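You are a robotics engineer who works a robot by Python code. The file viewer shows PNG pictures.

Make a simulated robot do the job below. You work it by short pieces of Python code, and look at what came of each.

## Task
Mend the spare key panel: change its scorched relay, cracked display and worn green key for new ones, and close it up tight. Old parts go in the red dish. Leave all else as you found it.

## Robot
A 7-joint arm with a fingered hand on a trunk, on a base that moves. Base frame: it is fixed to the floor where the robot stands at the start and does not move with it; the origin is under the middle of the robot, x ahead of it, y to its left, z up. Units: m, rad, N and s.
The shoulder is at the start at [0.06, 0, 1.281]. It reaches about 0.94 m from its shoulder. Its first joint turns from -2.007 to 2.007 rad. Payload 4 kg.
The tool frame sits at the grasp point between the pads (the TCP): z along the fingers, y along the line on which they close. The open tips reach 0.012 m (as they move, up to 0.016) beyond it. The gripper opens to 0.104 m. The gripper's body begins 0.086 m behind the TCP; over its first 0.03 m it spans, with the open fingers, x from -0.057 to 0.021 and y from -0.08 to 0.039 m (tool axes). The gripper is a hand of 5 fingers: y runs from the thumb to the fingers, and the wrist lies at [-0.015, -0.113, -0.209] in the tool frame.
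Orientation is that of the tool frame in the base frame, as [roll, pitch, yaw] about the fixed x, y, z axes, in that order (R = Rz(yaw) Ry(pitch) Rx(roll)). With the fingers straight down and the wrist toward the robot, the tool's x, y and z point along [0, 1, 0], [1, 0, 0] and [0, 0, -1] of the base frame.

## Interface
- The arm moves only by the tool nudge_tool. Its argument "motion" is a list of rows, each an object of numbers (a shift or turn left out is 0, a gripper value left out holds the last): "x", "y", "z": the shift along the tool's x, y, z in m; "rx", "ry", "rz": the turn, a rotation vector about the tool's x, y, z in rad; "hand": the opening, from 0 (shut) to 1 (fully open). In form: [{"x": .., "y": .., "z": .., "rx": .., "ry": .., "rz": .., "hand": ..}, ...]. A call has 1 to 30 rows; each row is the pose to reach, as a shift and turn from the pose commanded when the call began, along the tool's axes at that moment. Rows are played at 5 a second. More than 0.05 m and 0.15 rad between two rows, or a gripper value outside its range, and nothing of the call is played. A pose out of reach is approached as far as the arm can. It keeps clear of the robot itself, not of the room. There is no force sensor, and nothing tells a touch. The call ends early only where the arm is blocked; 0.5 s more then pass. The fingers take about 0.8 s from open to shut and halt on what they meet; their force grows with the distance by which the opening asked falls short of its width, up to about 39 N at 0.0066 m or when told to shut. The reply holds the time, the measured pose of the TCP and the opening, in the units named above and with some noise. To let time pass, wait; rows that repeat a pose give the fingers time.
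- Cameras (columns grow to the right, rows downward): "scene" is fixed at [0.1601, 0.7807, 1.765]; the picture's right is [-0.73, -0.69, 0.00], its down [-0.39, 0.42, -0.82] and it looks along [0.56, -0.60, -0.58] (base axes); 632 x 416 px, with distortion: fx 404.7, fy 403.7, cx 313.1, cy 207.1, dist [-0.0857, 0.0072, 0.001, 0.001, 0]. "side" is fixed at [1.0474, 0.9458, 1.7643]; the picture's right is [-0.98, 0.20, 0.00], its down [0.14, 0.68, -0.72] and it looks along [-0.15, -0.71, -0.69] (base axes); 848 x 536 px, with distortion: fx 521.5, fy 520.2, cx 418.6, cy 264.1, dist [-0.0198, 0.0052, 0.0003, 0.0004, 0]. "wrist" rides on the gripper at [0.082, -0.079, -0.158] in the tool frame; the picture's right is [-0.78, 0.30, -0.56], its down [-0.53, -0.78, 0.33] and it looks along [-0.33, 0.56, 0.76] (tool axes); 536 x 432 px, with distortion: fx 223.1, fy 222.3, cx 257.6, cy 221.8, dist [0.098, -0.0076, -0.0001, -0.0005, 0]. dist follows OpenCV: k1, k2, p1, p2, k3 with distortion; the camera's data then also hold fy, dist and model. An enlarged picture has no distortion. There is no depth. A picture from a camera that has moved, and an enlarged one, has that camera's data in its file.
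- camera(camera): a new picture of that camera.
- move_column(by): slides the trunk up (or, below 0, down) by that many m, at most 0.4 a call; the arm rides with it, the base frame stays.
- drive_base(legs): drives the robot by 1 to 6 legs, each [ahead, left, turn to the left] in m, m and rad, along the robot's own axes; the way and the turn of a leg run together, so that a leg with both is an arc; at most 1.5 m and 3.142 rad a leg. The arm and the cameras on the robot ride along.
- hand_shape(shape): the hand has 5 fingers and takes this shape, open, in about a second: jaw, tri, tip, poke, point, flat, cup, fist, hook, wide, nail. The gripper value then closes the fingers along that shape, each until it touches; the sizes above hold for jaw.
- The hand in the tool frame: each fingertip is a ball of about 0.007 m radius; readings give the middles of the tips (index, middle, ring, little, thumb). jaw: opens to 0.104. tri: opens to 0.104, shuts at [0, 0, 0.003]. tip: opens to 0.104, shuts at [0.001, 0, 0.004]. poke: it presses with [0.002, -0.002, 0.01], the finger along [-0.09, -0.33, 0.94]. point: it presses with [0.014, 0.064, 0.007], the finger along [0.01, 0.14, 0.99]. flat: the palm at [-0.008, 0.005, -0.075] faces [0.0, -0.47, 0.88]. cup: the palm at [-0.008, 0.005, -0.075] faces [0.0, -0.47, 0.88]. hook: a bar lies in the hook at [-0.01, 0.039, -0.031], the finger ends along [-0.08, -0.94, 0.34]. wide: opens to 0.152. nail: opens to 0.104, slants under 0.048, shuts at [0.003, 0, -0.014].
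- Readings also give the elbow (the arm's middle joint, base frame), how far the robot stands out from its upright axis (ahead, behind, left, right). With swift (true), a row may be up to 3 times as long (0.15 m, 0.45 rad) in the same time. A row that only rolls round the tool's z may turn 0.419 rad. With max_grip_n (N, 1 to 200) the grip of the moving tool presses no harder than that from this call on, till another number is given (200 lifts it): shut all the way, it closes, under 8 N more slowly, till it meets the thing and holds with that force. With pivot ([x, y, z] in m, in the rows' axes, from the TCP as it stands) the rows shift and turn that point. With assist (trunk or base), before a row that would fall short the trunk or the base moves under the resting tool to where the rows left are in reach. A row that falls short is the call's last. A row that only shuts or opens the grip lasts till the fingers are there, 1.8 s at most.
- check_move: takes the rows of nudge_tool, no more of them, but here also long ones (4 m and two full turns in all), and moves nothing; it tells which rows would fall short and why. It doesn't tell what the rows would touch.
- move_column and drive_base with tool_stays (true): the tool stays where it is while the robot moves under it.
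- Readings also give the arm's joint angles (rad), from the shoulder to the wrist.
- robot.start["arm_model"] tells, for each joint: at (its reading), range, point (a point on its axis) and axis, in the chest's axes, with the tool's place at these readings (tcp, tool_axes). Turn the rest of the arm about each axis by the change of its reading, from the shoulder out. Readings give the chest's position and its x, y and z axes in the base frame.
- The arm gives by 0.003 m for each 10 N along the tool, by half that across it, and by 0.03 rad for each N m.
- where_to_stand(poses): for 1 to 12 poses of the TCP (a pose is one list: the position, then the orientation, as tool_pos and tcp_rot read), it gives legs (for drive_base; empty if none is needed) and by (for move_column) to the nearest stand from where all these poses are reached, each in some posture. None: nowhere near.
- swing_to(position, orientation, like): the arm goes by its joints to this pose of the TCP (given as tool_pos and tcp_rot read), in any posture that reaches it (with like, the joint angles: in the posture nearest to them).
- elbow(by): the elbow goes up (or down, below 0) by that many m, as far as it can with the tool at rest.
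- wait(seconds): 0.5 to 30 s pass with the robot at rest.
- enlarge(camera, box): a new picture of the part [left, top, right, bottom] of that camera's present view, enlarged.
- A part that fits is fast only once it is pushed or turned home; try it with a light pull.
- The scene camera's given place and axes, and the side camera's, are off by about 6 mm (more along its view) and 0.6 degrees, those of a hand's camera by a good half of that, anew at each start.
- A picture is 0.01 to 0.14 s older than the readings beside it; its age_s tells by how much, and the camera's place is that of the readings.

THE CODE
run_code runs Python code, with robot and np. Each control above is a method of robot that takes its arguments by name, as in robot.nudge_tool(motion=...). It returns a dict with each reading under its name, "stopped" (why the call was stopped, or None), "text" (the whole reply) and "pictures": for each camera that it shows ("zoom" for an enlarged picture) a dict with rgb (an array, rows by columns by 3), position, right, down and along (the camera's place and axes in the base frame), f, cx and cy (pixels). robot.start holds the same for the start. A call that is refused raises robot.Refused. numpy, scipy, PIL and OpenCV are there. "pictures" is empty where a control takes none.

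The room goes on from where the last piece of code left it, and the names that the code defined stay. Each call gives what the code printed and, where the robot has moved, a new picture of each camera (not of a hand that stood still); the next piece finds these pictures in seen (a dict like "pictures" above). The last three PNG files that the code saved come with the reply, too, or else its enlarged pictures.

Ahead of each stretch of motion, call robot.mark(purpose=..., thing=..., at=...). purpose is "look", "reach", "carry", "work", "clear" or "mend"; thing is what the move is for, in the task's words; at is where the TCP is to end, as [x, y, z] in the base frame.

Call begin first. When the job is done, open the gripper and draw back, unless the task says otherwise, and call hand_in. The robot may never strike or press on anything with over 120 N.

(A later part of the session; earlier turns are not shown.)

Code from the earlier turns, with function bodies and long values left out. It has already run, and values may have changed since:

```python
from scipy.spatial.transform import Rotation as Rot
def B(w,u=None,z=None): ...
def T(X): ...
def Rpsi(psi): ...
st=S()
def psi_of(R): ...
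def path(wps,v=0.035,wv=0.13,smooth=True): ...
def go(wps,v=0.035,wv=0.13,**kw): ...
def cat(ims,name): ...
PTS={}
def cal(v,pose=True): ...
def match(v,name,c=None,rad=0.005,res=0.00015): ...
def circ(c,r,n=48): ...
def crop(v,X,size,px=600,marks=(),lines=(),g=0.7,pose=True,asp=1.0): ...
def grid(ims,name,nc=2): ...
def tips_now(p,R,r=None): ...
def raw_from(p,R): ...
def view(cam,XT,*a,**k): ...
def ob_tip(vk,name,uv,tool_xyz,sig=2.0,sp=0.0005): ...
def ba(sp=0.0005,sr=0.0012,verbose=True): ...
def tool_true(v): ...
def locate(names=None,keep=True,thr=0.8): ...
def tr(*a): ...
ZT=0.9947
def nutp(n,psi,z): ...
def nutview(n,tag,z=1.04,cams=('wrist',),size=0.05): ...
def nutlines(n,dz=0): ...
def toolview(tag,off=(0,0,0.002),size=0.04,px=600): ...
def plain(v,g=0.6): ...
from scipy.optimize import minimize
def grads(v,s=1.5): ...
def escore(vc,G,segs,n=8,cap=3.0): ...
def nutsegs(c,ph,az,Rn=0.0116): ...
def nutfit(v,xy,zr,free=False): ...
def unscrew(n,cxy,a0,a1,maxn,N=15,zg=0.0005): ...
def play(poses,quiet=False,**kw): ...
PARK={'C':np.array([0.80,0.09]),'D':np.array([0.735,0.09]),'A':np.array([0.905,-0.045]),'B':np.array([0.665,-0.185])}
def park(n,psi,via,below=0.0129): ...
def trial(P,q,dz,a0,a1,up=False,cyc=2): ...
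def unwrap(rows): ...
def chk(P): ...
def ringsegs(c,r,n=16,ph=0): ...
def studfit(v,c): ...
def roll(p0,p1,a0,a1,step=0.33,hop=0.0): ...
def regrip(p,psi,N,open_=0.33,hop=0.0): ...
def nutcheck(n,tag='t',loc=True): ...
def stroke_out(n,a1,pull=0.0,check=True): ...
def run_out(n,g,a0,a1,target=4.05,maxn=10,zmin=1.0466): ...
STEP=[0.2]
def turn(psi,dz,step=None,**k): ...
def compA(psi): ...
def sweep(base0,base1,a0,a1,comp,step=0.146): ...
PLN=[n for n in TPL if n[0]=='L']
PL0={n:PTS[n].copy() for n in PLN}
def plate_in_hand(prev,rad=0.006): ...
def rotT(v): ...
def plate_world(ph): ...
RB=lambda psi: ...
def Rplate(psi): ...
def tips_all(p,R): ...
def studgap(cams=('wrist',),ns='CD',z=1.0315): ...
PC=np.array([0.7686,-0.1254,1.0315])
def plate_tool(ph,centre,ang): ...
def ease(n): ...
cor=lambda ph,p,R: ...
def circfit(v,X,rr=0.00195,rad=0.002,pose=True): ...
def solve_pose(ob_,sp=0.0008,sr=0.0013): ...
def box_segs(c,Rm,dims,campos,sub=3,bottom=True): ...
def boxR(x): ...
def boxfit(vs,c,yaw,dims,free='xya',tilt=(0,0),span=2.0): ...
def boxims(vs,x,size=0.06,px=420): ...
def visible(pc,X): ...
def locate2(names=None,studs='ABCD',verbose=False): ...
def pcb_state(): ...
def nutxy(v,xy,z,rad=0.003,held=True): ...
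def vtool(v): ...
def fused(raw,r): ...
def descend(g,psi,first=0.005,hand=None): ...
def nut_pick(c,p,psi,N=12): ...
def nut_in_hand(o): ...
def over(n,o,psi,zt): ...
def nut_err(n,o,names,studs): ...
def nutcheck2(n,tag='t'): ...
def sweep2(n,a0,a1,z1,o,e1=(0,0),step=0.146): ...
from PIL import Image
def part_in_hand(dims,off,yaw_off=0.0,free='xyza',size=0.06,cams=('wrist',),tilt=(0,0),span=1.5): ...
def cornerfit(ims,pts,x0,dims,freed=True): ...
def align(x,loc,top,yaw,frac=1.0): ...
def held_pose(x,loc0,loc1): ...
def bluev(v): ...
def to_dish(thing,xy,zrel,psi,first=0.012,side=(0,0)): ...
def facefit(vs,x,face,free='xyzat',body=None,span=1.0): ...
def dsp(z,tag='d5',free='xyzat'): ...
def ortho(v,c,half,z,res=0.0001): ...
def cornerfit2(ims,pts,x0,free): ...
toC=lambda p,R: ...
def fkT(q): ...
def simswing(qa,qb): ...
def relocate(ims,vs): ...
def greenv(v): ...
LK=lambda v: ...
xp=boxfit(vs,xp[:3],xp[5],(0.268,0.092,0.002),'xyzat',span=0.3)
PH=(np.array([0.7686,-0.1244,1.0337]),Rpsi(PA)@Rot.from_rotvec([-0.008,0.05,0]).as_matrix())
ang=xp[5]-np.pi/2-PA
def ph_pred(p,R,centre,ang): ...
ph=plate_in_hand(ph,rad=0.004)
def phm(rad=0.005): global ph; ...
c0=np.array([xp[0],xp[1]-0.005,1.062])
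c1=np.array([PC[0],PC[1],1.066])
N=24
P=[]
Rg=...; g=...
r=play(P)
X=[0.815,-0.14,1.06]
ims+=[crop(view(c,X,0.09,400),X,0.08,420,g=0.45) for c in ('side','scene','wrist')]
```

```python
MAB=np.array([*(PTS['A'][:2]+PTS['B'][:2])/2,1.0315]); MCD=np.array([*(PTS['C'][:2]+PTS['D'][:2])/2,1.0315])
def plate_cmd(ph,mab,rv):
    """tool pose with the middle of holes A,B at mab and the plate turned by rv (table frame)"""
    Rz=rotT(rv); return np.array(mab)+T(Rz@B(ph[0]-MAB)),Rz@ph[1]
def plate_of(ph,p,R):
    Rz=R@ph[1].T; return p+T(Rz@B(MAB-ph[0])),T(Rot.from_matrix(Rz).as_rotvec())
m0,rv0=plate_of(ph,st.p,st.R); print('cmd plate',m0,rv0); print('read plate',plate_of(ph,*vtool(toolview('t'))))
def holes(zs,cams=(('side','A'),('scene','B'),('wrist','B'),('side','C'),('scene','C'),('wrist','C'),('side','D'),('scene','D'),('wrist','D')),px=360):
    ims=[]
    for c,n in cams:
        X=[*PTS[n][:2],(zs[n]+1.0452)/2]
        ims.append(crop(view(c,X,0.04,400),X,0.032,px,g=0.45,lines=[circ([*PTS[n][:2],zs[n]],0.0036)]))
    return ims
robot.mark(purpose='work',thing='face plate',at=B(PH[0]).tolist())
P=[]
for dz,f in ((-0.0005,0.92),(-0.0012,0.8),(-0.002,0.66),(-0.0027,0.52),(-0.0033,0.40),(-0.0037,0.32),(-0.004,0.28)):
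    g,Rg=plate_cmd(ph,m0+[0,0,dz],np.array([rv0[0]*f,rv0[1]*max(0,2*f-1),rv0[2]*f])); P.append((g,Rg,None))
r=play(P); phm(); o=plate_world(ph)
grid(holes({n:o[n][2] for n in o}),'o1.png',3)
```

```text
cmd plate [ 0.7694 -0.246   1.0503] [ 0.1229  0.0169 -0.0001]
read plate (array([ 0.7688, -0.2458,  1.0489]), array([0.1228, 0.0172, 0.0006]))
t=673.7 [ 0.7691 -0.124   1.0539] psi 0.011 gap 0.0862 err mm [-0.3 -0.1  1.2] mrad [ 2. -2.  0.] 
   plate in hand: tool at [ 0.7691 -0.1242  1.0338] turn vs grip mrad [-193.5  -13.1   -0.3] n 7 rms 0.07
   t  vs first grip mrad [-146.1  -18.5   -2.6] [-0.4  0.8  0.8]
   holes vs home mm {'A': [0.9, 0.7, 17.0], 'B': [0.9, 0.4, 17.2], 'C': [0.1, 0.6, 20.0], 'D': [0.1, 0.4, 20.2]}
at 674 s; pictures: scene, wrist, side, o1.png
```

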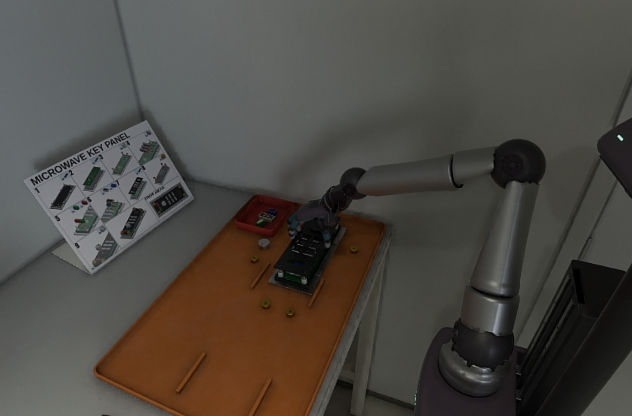

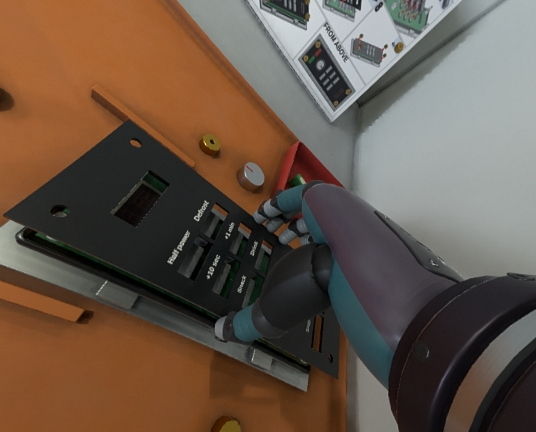

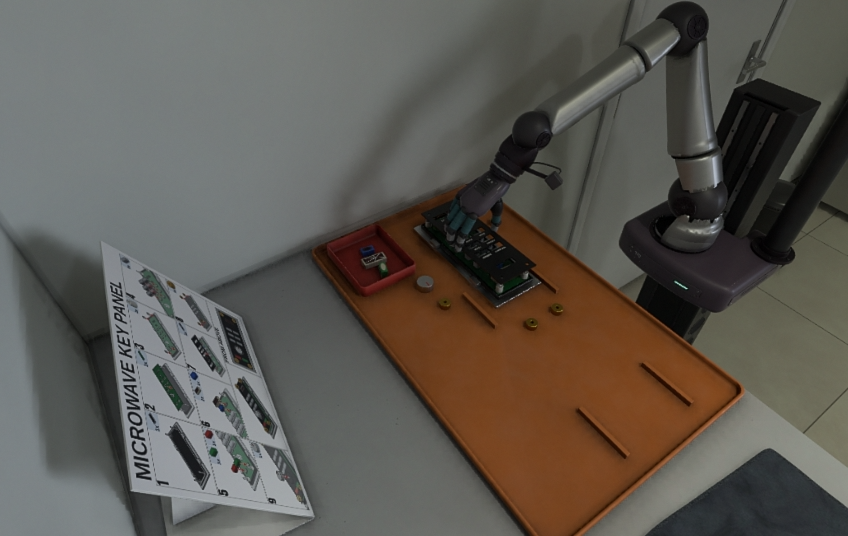

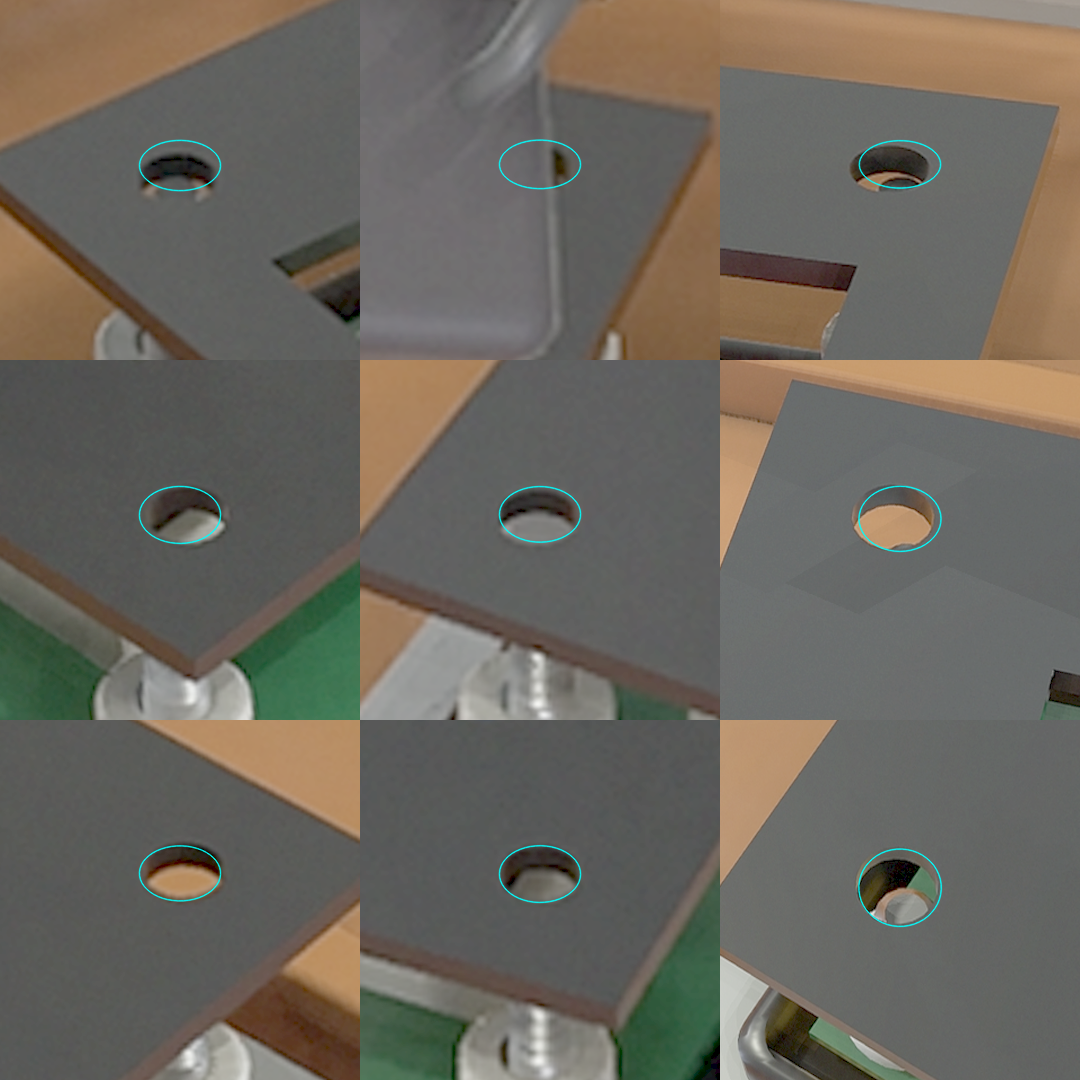

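```python
m1,rv1=plate_of(ph,st.p,st.R); print(m1,rv1)
P=[]
for dz,s in ((0.0003,0.5),(0.0003,1),(-0.0006,1),(-0.0016,1),(-0.0028,1),(-0.004,1),(-0.005,1)):
    g,Rg=plate_cmd(ph,m1+[-0.0010*s,-0.0005*s,dz],rv1+np.array([0,0,-0.0036*s])); P.append((g,Rg,None))
r=play(P); phm(); o=plate_world(ph)
grid(holes({n:o[n][2] for n in o}),'o1.png',3)
```

```text
[ 0.7698 -0.2461  1.0492] [0.0091 0.005  0.0029]
t=675.5 [ 0.7686 -0.1239  1.0482] psi 0.010 gap 0.0862 err mm [-0.3  0.5  0.5] mrad [ 4. -2.  3.] 
   plate in hand: tool at [ 0.7691 -0.1241  1.0337] turn vs grip mrad [-210.8   -9.2   -2.5] n 7 rms 0.05
   t  vs first grip mrad [-163.4  -14.8   -4.9] [-0.4  1.   0.7]
   holes vs home mm {'A': [0.2, -0.2, 10.0], 'B': [0.2, -0.5, 10.0], 'C': [-1.0, -0.3, 17.2], 'D': [-0.9, -0.6, 17.1]}
at 676 s; pictures: scene, wrist, side, o1.png
```

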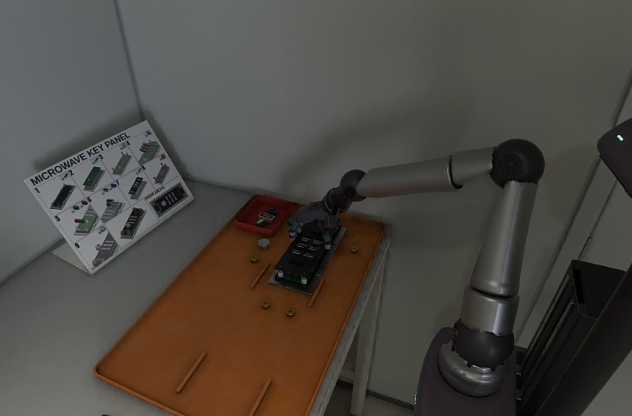

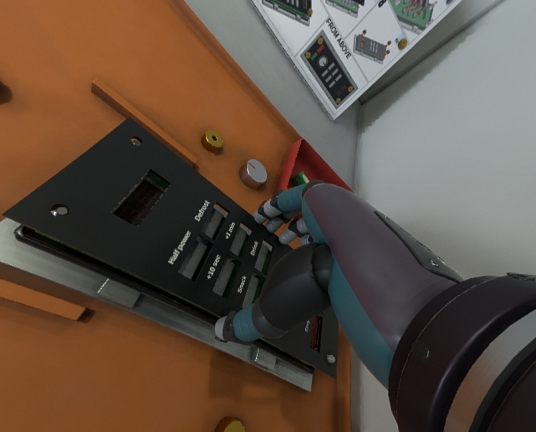

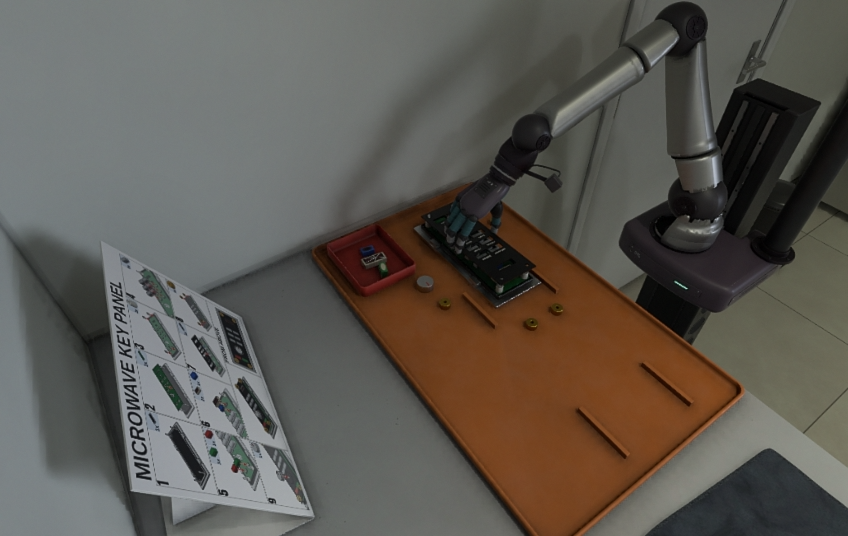

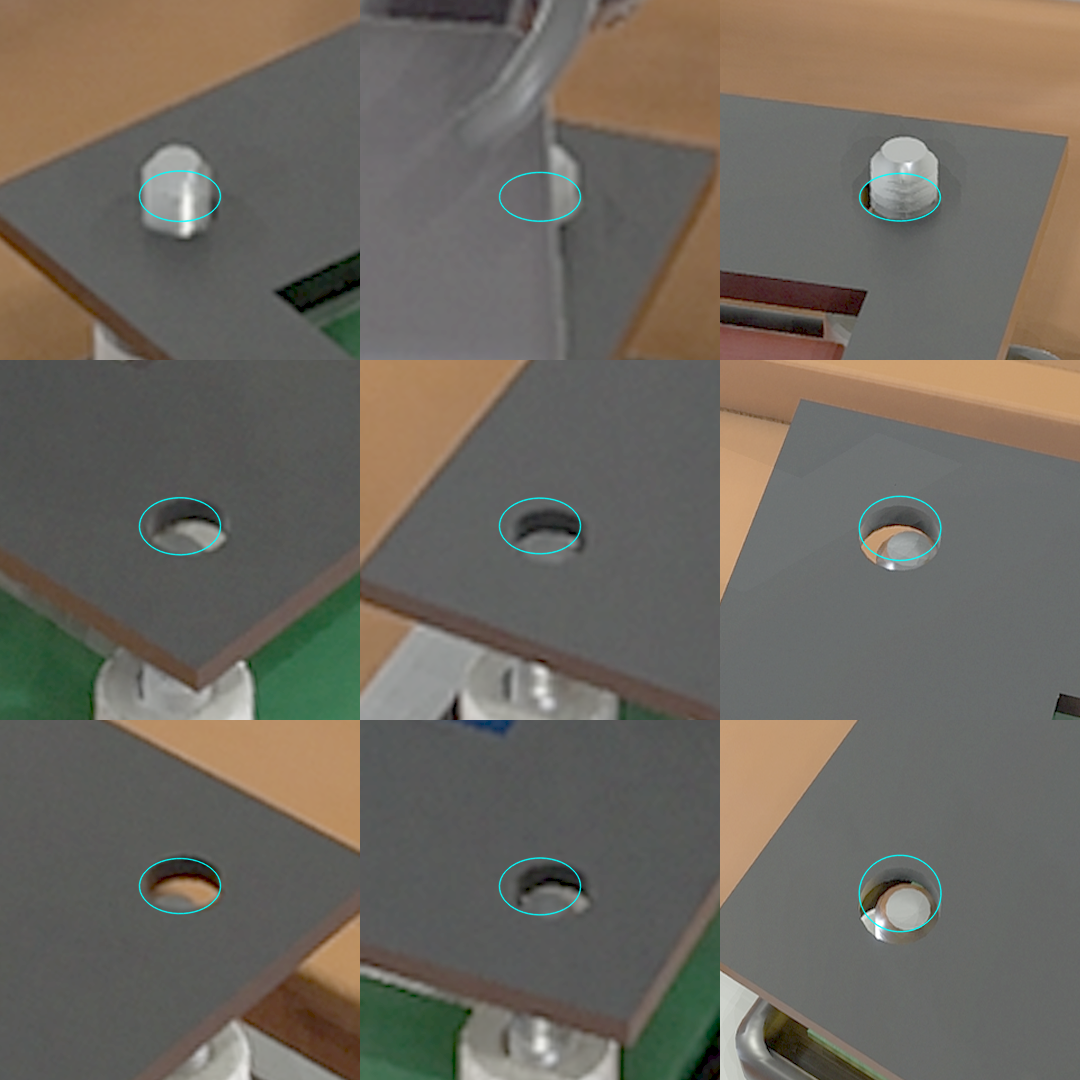

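```python
m1,rv1=plate_of(ph,st.p,st.R); print(m1,rv1)
P=[]
for dz,s,dp in ((0,0.5,0.002),(0,1,0.002),(0,1,-0.002),(0,1,-0.007),(0,1,-0.013),(0,1,-0.02),(-0.0005,1,-0.026)):
    g,Rg=plate_cmd(ph,m1+[0,0,dz],rv1+np.array([dp,0,-0.0048*s])); P.append((g,Rg,None))
r=play(P); phm(); o=plate_world(ph)
grid(holes({n:o[n][2] for n in o}),'o1.png',3)
```

```text
[ 0.7691 -0.2467  1.0423] [0.0263 0.0014 0.002 ]
t=677.3 [ 0.7693 -0.1237  1.044 ] psi 0.004 gap 0.0862 err mm [-0.2  0.5  0. ] mrad [5. 3. 1.] 
   plate in hand: tool at [ 0.7692 -0.124   1.0336] turn vs grip mrad [-219.5   -9.3   -3.3] n 7 rms 0.05
   t  vs first grip mrad [-172.1  -14.9   -5.6] [-0.3  1.   0.6]
   holes vs home mm {'A': [-0.2, 0.4, 7.6], 'B': [-0.2, 0.5, 7.9], 'C': [0.2, 0.4, 10.8], 'D': [0.2, 0.5, 11.1]}
at 677 s; pictures: scene, wrist, side, o1.png
```

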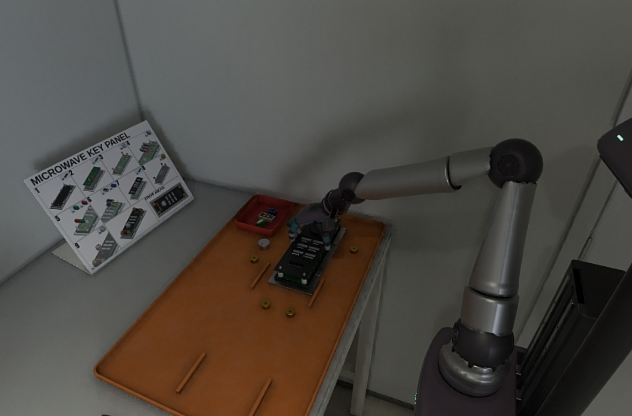

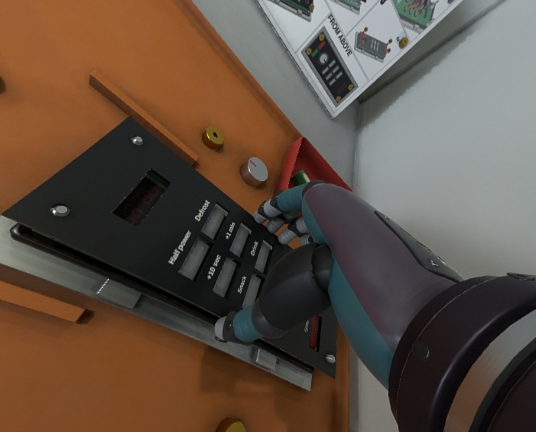

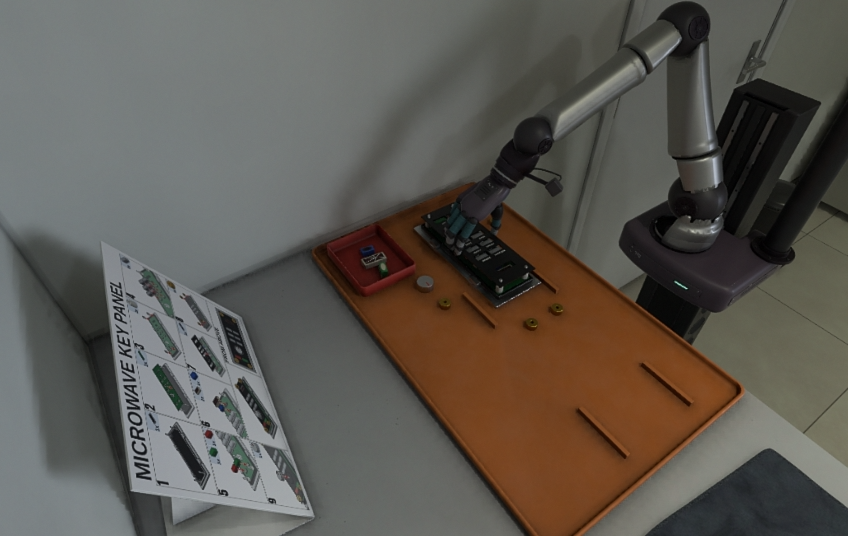

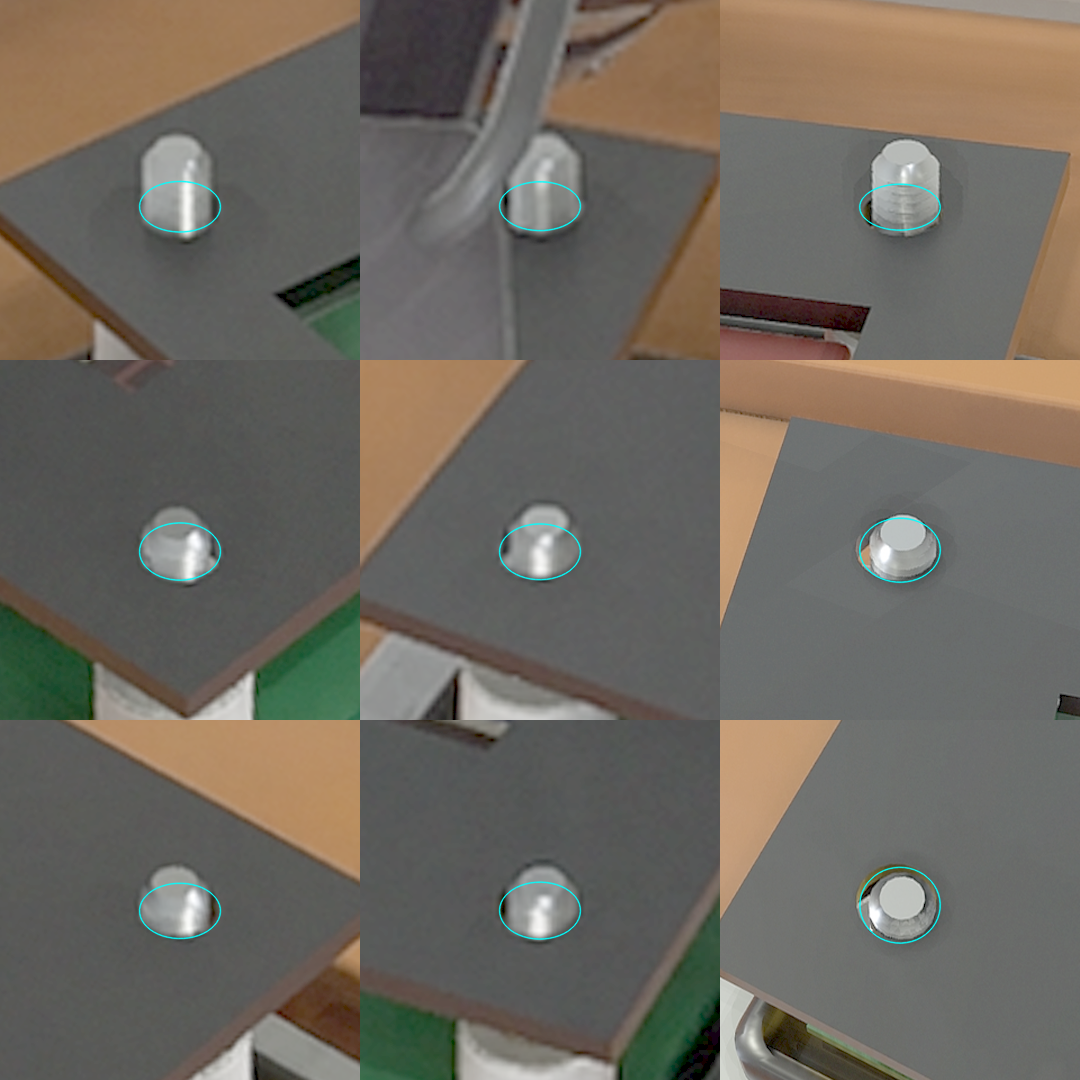

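```python
m1,rv1=plate_of(ph,st.p,st.R); print(m1,rv1)
P=[]
for dz,dp in ((0,-0.005),(-0.0005,-0.011),(-0.0015,-0.013),(-0.0025,-0.013),(-0.0035,-0.013),(-0.0047,-0.013),(-0.006,-0.013),(-0.007,-0.013)):
    g,Rg=plate_cmd(ph,m1+[0,-0.0002,dz],rv1+np.array([dp,0,0])); P.append((g,Rg,None))
r=play(P); phm(); o=plate_world(ph)
X=np.array([0.7686,-0.1254,1.035])
cat([plain(view('side',X,0.30,750)),plain(view('wrist',X,0.30,750))],'o1.png')
```

```text
[ 0.7691 -0.2467  1.0407] [ 0.0091  0.0015 -0.002 ]
t=679.2 [ 0.7689 -0.1244  1.0363] psi 0.005 gap 0.0862 err mm [-0.6 -0.   0.9] mrad [ 6. -1.  2.] 
   plate in hand: tool at [ 0.7693 -0.1243  1.0336] turn vs grip mrad [-215.1  -11.6   -0.3] n 7 rms 0.05
   t  vs first grip mrad [-167.7  -17.1   -2.6] [-0.3  0.7  0.6]
   holes vs home mm {'A': [-0.6, -0.2, 1.4], 'B': [-0.6, 0.0, 1.6], 'C': [0.1, -0.2, 0.9], 'D': [0.1, 0.0, 1.1]}
at 679 s; pictures: scene, wrist, side, o1.png
```

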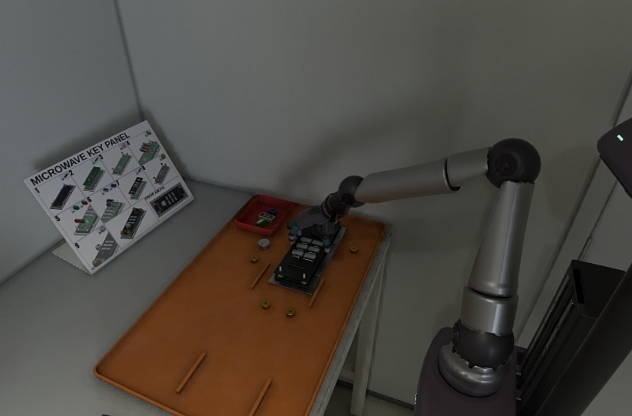

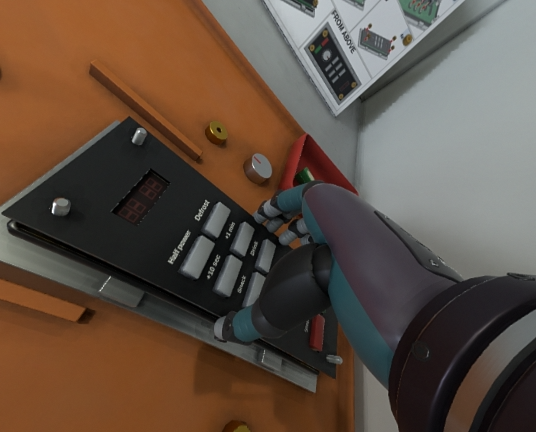

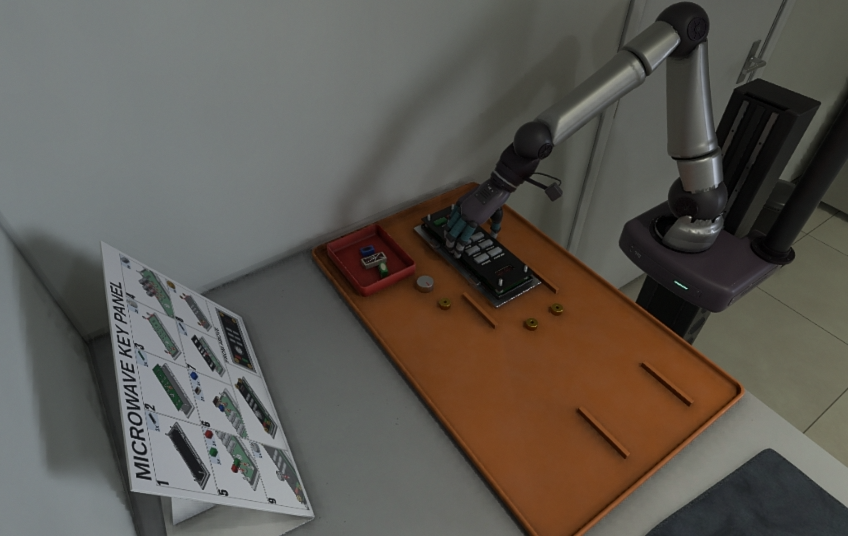

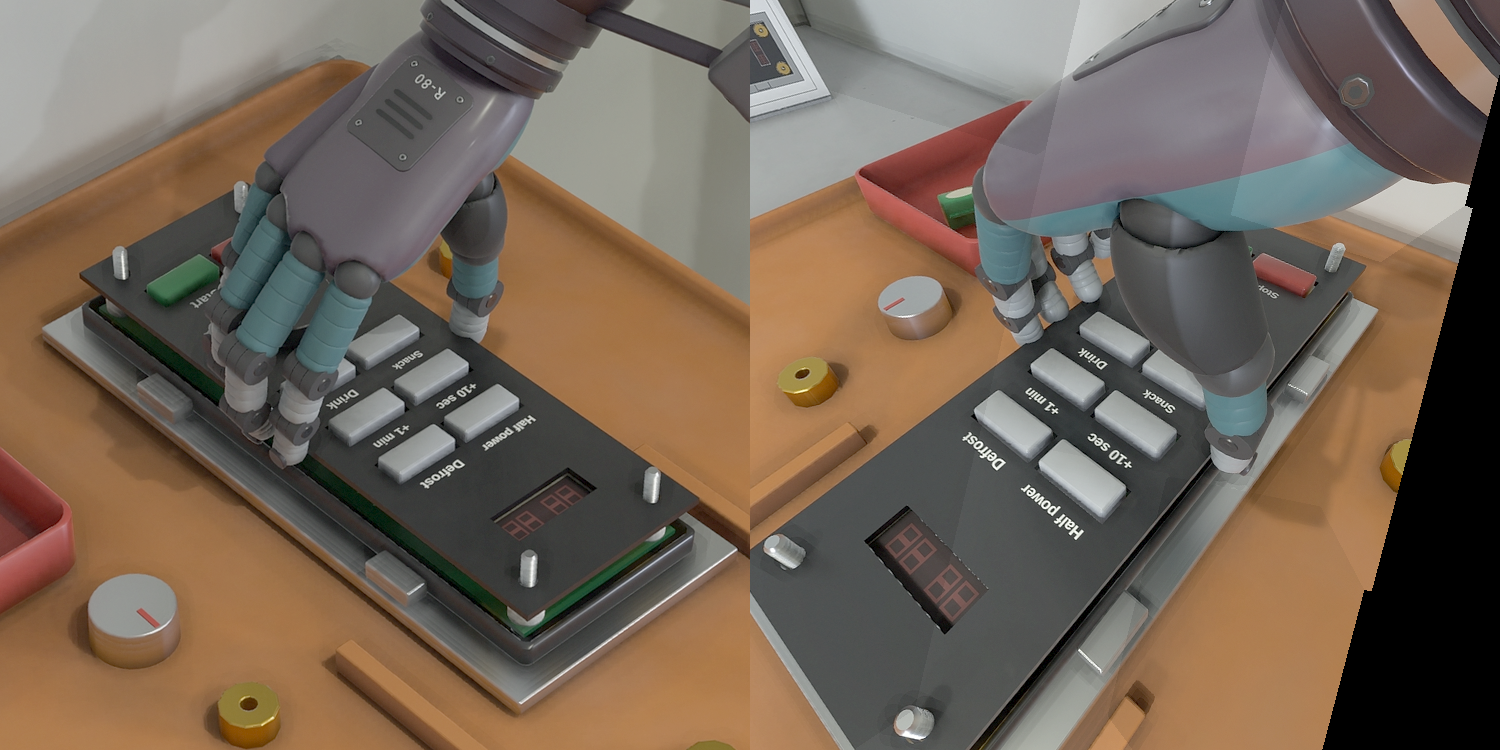

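```python
r=go([(st.p-[0,0,0.0015],st.R,None,0.001)],quiet=True)
robot.mark(purpose='clear',thing='face plate',at=B(st.p+[0,0,0.04]).tolist())
play([(st.p,st.R,1.0)]*2,quiet=True); p0=st.p.copy()
PD=np.array([*PARK['D'],ZT+0.0128]); aD=2.3
robot.mark(purpose='reach',thing='thumb nut',at=B(PD).tolist())
wps=[(p0+[0,0,0.025],st.R,None,0.012),([0.775,-0.09,1.09],0.3),([0.745,0.075,1.075],aD-0.1,0.8),(PD+[0,0,0.05],aD,0.7)]
print(chk(path(wps,wv=0.145)))
print(STEP)
```

```text
every row is in reach
[0.2]
at 681 s; pictures: scene, wrist, side
```

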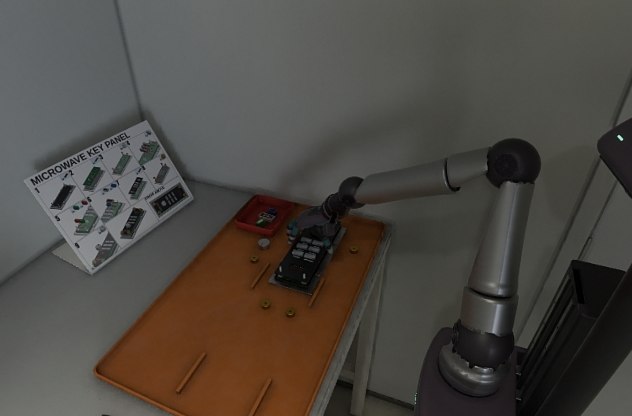

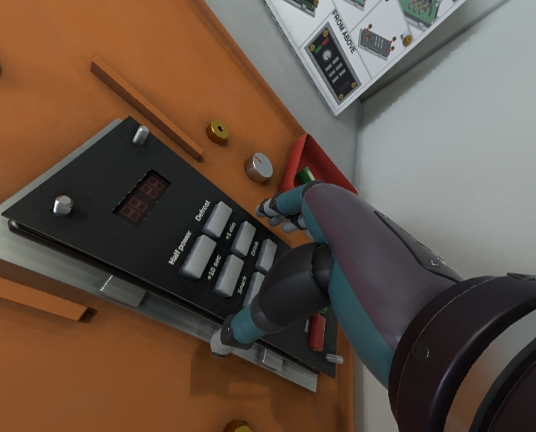

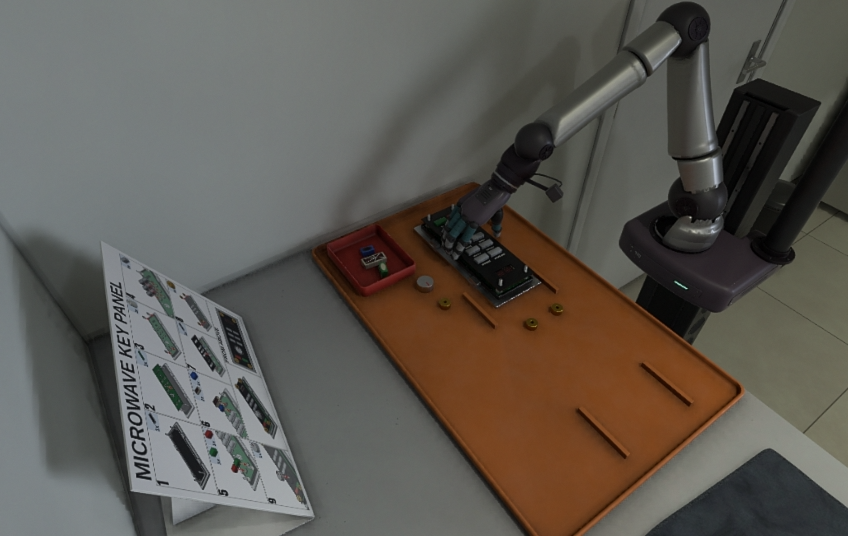

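```python
r=go(wps,wv=0.145); st.psi=aD
r=robot.hand_shape(shape='tri'); st.hand=1.0; st.last=r
r=go([(PD+[0,0,0.034],aD,0.52,0.008),(PD+[0,0,0.017],aD,0.35,0.008)]); print(r['joint angles'])
v=view('wrist',[*PARK['D'],ZT+0.012],0.05,600); p,R=vtool(v); c,s,im=nutxy(v,PARK['D'],ZT+0.012,rad=0.004); print(c,s,p)
for cam in ('scene','side'):
    for n in PLN:
        v_=view(cam,PL0[n],0.05,250); X,s_=match(v_,n,PL0[n],rad=0.003)
        if X is not None and s_>0.75: print(cam,n,((X-PL0[n])*1000).round(1)[:2],round(s_,2))
cat([im,plain(view('side',PC,0.3,600))],'o1.png')
```

```text
t=685.9 [0.7351 0.091  1.0579] psi 2.297 gap 0.0732 err mm [0.1 1.  0.4] mrad [ 2. -1. -3.] 
t=688.5 [0.7356 0.0892 1.0247] psi 2.296 gap 0.0357 err mm [ 0.6 -0.8  0.2] mrad [ 2. -1. -4.] 
[0.859, 1.164, 1.541, 1.415, -0.522, 1.696, -1.686]
[0.7323 0.0882 1.0067] 0.8130276189670456 [0.7332 0.09   1.0236]
scene Ldef [-0.6 -0.1] 0.92
scene Lhalf [-0.6  0. ] 0.96
scene L1 [-0.6 -0.1] 0.91
scene L10 [-0.5 -0.1] 0.95
scene Ldr [-0.6 -0. ] 0.96
scene Lsn [-0.6 -0.1] 0.94
scene Lsto [-0.6 -0.2] 0.93
side Ldef [-0.8  0. ] 0.95
side Lhalf [-0.8 -0. ] 0.97
side L1 [-0.6  0.1] 0.95
side L10 [-0.6  0. ] 0.97
side Ldr [-0.6  0.1] 0.99
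side Lsn [-0.8  0. ] 0.98
side Lsta [-0.7  0.1] 0.89
side Lsto [-0.7 -0. ] 0.93
at 689 s; pictures: scene, wrist, side, o1.png
```

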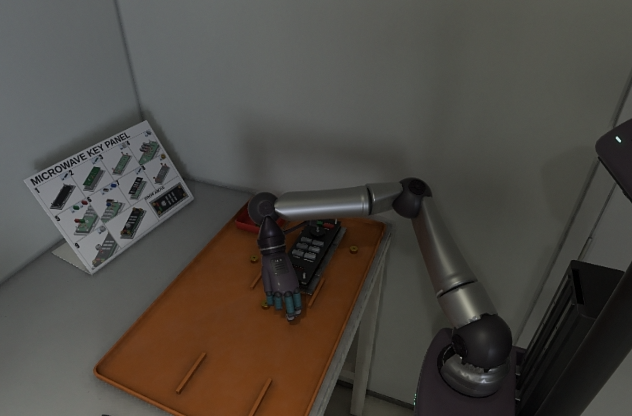

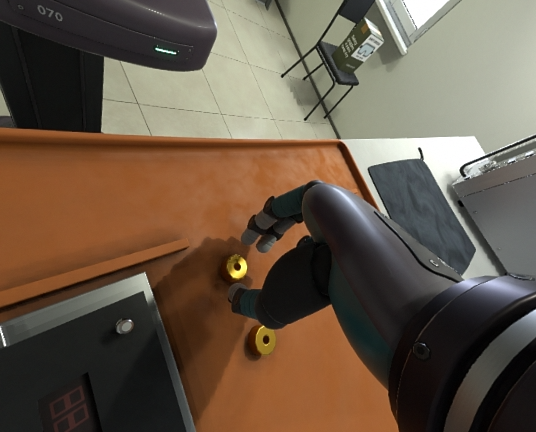

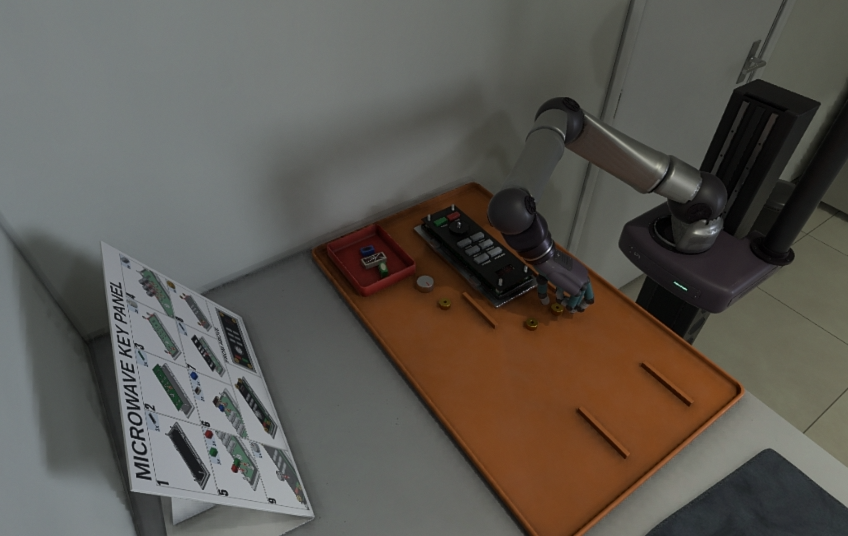

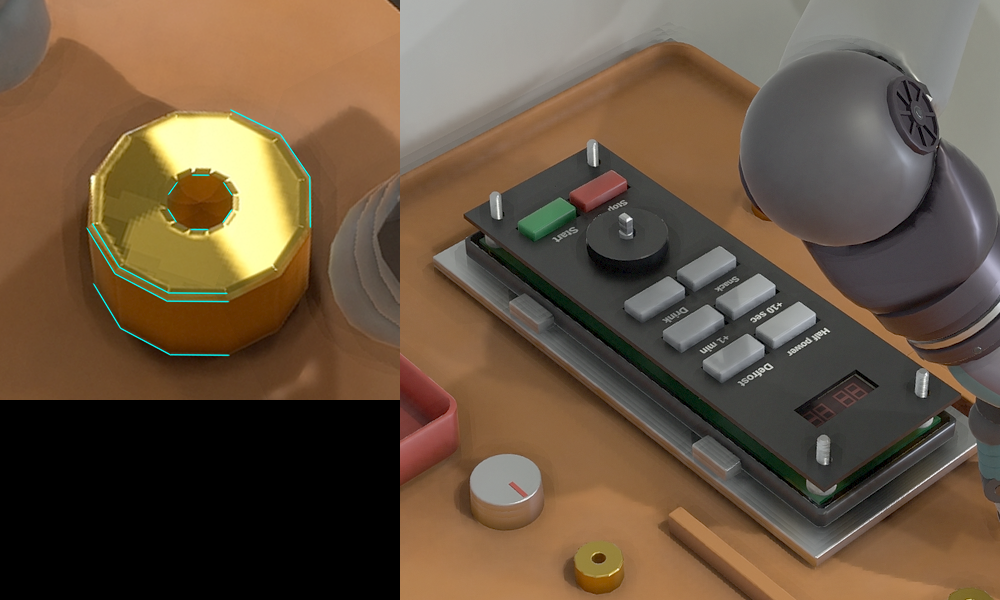

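```python
for n in PLN: PTS[n]=PL0[n]+[-0.00065,0,0]
def loc3(studs=''):
    return locate2(PLN,studs)
def nut_err3(n,o,studs=''):
    p,R=loc3(studs); o,c,im=nut_in_hand(o); e=c-PTS['s'+n]; print('   nut vs stud mm',(e*1000).round(1)); return o,e,im
o,im=nut_pick(c-T(Rpsi(aD)@np.array([0,-0.0008,0])),p,aD,12)
robot.mark(purpose='carry',thing='thumb nut',at=B(over('D',o,aD,1.0473)).tolist())
g=over('D',o,aD,1.0605); p0=st.p.copy()
r=go([(p0+[0,0,0.008],aD,None,0.008),(p0+[0,-0.015,0.05],aD,None,0.025),(g+[0,0.014,0.005],aD,None,0.028),(g,aD,None,0.01)])
o,e,im2=nut_err3('D',o,'C')
cat([im,im2,plain(view('side',PTS['sD'],0.06,400))],'o1.png')
```

```text
t=690.8 [0.7343 0.0887 1.0076] psi 2.296 gap 0.0194 err mm [ 0.8 -0.2  0.1] mrad [ 0.  0. -4.] 
   nut in hand mm [ 0.4 -1.8 -1.9] score 0.82 tool z 1.0048
t=693.0 [ 0.7345 -0.0031  1.06  ] psi 2.296 gap 0.015 err mm [ 0.4 -0.2  1.4] mrad [ 3.  0. -4.] 
   located [ 0.7317 -0.0029  1.0589] psi 2.2964 tilt [0.0013 0.0041] vs cmd [-2.4 -0.   0.3] vs reading [-2.8  0.2 -1.1] ['Ldef', 'Lhalf', 'L1', 'L10', 'Lsn', 'sC'] rms mm 0.07
   nut in hand mm [-0.3 -1.4 -1.9] score 0.58 at [ 0.7329 -0.0037  1.0608]
   nut vs stud mm [-2.2  0.7 15.6]
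at 693 s; pictures: scene, wrist, side, o1.png
```

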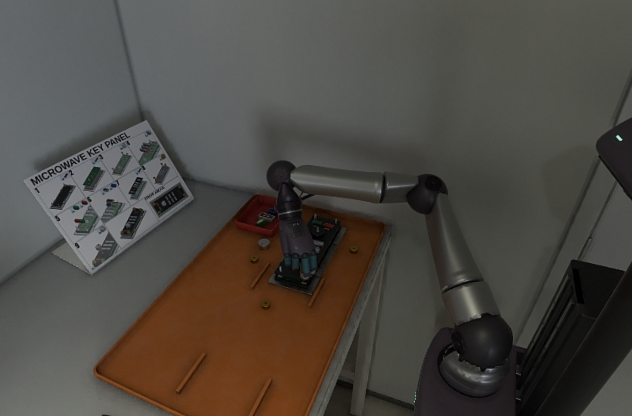

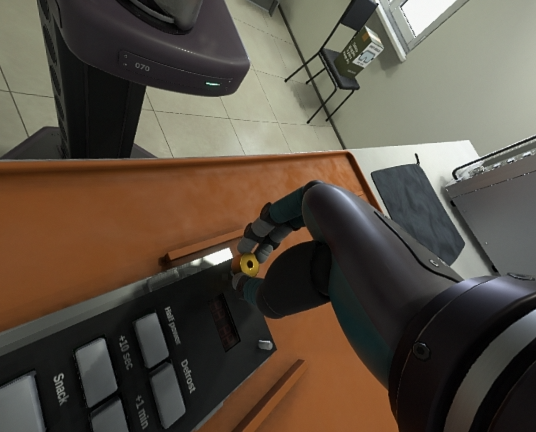

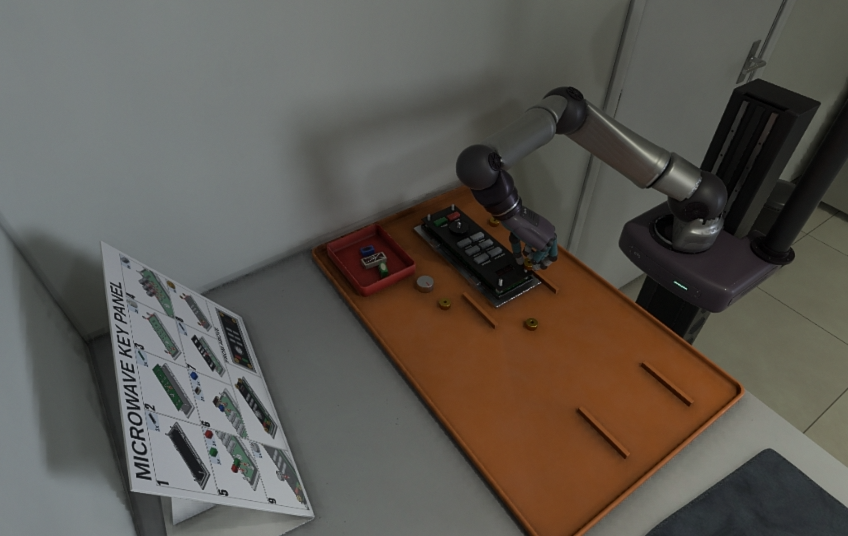

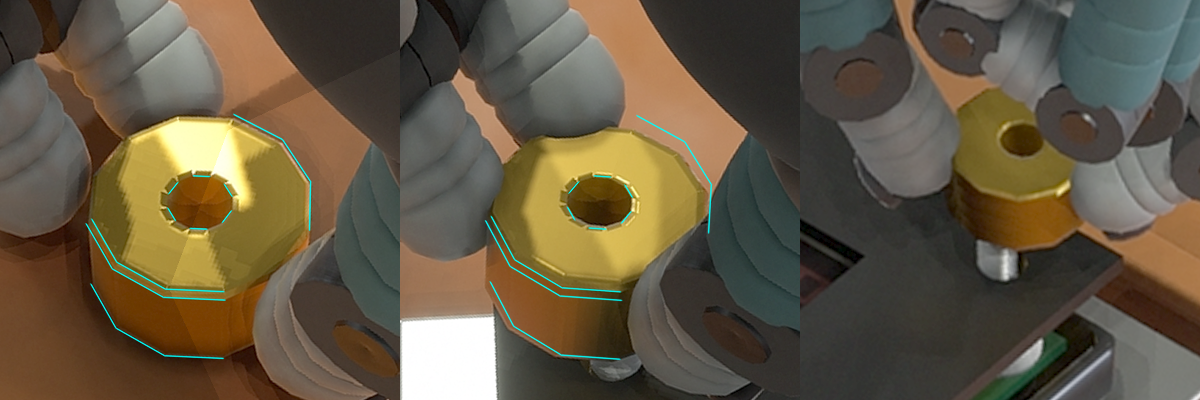

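```python
print((np.array(st.last['fingertips'])*1000).round(1).tolist())
def nut6(vs,c,tilt=(0,0),n0=120,span=1.0):
    vcs=[cal(v) for v in vs]; azs=[np.arctan2(*(T(vc['position'])-c)[1::-1]) for vc in vcs]
    def segs(y,az):
        S=np.r_[nutsegs([0,0,0],y[5]*0.1,az),ringsegs([0,0,-0.0004],0.0033,12,y[5]*0.1)[::2]]
        return S@Rot.from_rotvec([tilt[0]+y[3]*0.06,tilt[1]+y[4]*0.06,0]).as_matrix().T+c+y[:3]*1e-3
    rng=np.random.default_rng(1); best=None
    GG=[]
    for blur in (0.0006,0.00018):
        Gs=[]
        for v in vs:
            s=max(1.2,blur/(np.linalg.norm(B(c)-v['position'])/v['f'])); G=grads(v,s); Gs.append((G[0]*s/1.5,G[1]*s/1.5))
        GG.append(Gs)
    F=[lambda y,Gs=Gs:-sum((2 if vc['cam']=='wrist' else 1)*escore(vc,G,segs(y,az),n=4,cap=5) for vc,G,az in zip(vcs,Gs,azs)) for Gs in GG]
    st0=sorted([np.r_[rng.normal(0,0.7*span,3),rng.normal(0,1.6*span,2),rng.uniform(0,5.24)] for _ in range(n0*5)],key=F[0])[:6]
    for y in st0:
        for f,stp in zip(F,(0.5,0.2)):
            o=minimize(f,y,method='Nelder-Mead',options=dict(initial_simplex=y+np.r_[np.zeros((1,6)),np.eye(6)*stp],xatol=0.02,fatol=1e-4,maxfev=500)); y=o.x
        if best is None or o.fun<best[0]: best=(o.fun,y)
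    y=best[1]; x=np.r_[c+y[:3]*1e-3,tilt[0]+y[3]*0.06,tilt[1]+y[4]*0.06,y[5]*0.1]
    print('   nut top',x[:3],'tilt',x[3:5].round(3),'score %.2f'%-best[0])
    return x,[crop(v,x[:3]-[0,0,0.004],0.04,450,lines=list(segs(y,az))) for v,az in zip(vs,azs)]
cN=PTS['sD']+e
vs=[toolview('t',size=0.05),view('side',cN,0.05,300)]
xn,ims=nut6(vs,cN); cat(ims,'o1.png')
```

```text
[[8.1, 13.9, 4.1], [-8.6, 14.0, 4.2], [-24.7, -4.5, -65.5], [-36.2, -5.0, -70.4], [-0.4, -16.1, 3.0]]
   nut top [ 0.733  -0.0016  1.0581] tilt [-0.202  0.093] score 1.98
at 693 s; pictures: o1.png
```

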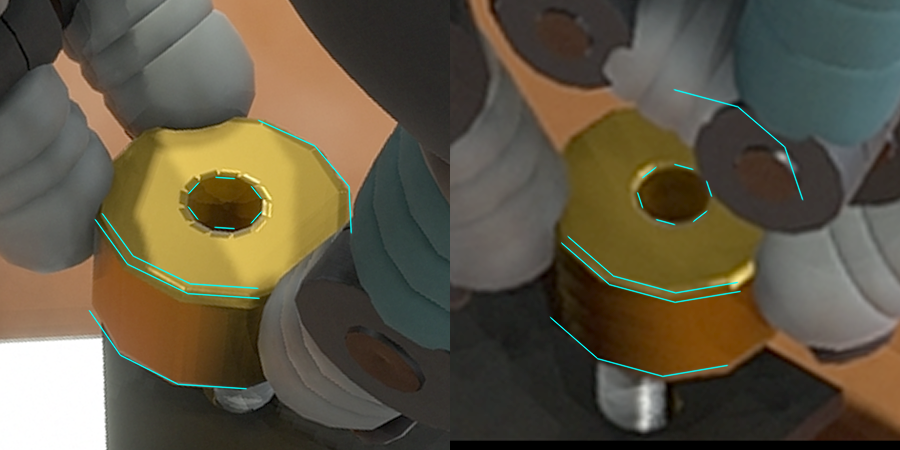

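```python
loc0=st.loc; x0=np.r_[xn[:5],0,0,0,0]
g,Rg=align(x0,loc0,[*PTS['D'][:2],1.0595],0.0)
P=[]
for s in ease(5):
    gg,RR=align(x0,loc0,x0[:3]+(np.array([*PTS['D'][:2],1.0595])-x0[:3])*s,0.0,frac=s); P.append((gg,RR,None))
r=play(P); loc3('C'); x=held_pose(x0,loc0,st.loc); print(x[:6].round(4))
vs=[toolview('t',size=0.05),view('side',x[:3],0.05,300)]
xn,ims=nut6(vs,x[:3],tilt=x[3:5],span=0.6); cat(ims,'o1.png'); print((xn[:3]-PTS['sD'])*1000, tips_all(*st.loc))
```

```text
t=694.5 [ 0.7373 -0.006   1.0588] psi 2.308 gap 0.0151 err mm [ 1.2 -0.2 -0.8] mrad [ 0. -1. -1.] 
   located [ 0.7336 -0.0062  1.059 ] psi 2.3075 tilt [0.0943 0.201 ] vs cmd [-2.5 -0.3 -0.6] vs reading [-3.8 -0.2  0.2] ['Ldef', 'Lhalf', 'L1', 'L10', 'Lsn', 'sC'] rms mm 0.07
[ 0.7349 -0.0048  1.0586 -0.0038 -0.0012  0.0017]
   nut top [ 0.7349 -0.005   1.0585] tilt [0.093 0.026] score 2.35
[-0.1427 -0.5166 13.2594] [[ 0.7187 -0.0003  1.0546]
 [ 0.7309  0.0105  1.0579]
 [ 0.7484 -0.0059  1.1275]
 [ 0.7583 -0.001   1.1349]
 [ 0.7449 -0.0172  1.0548]]
at 694 s; pictures: scene, wrist, side, o1.png
```

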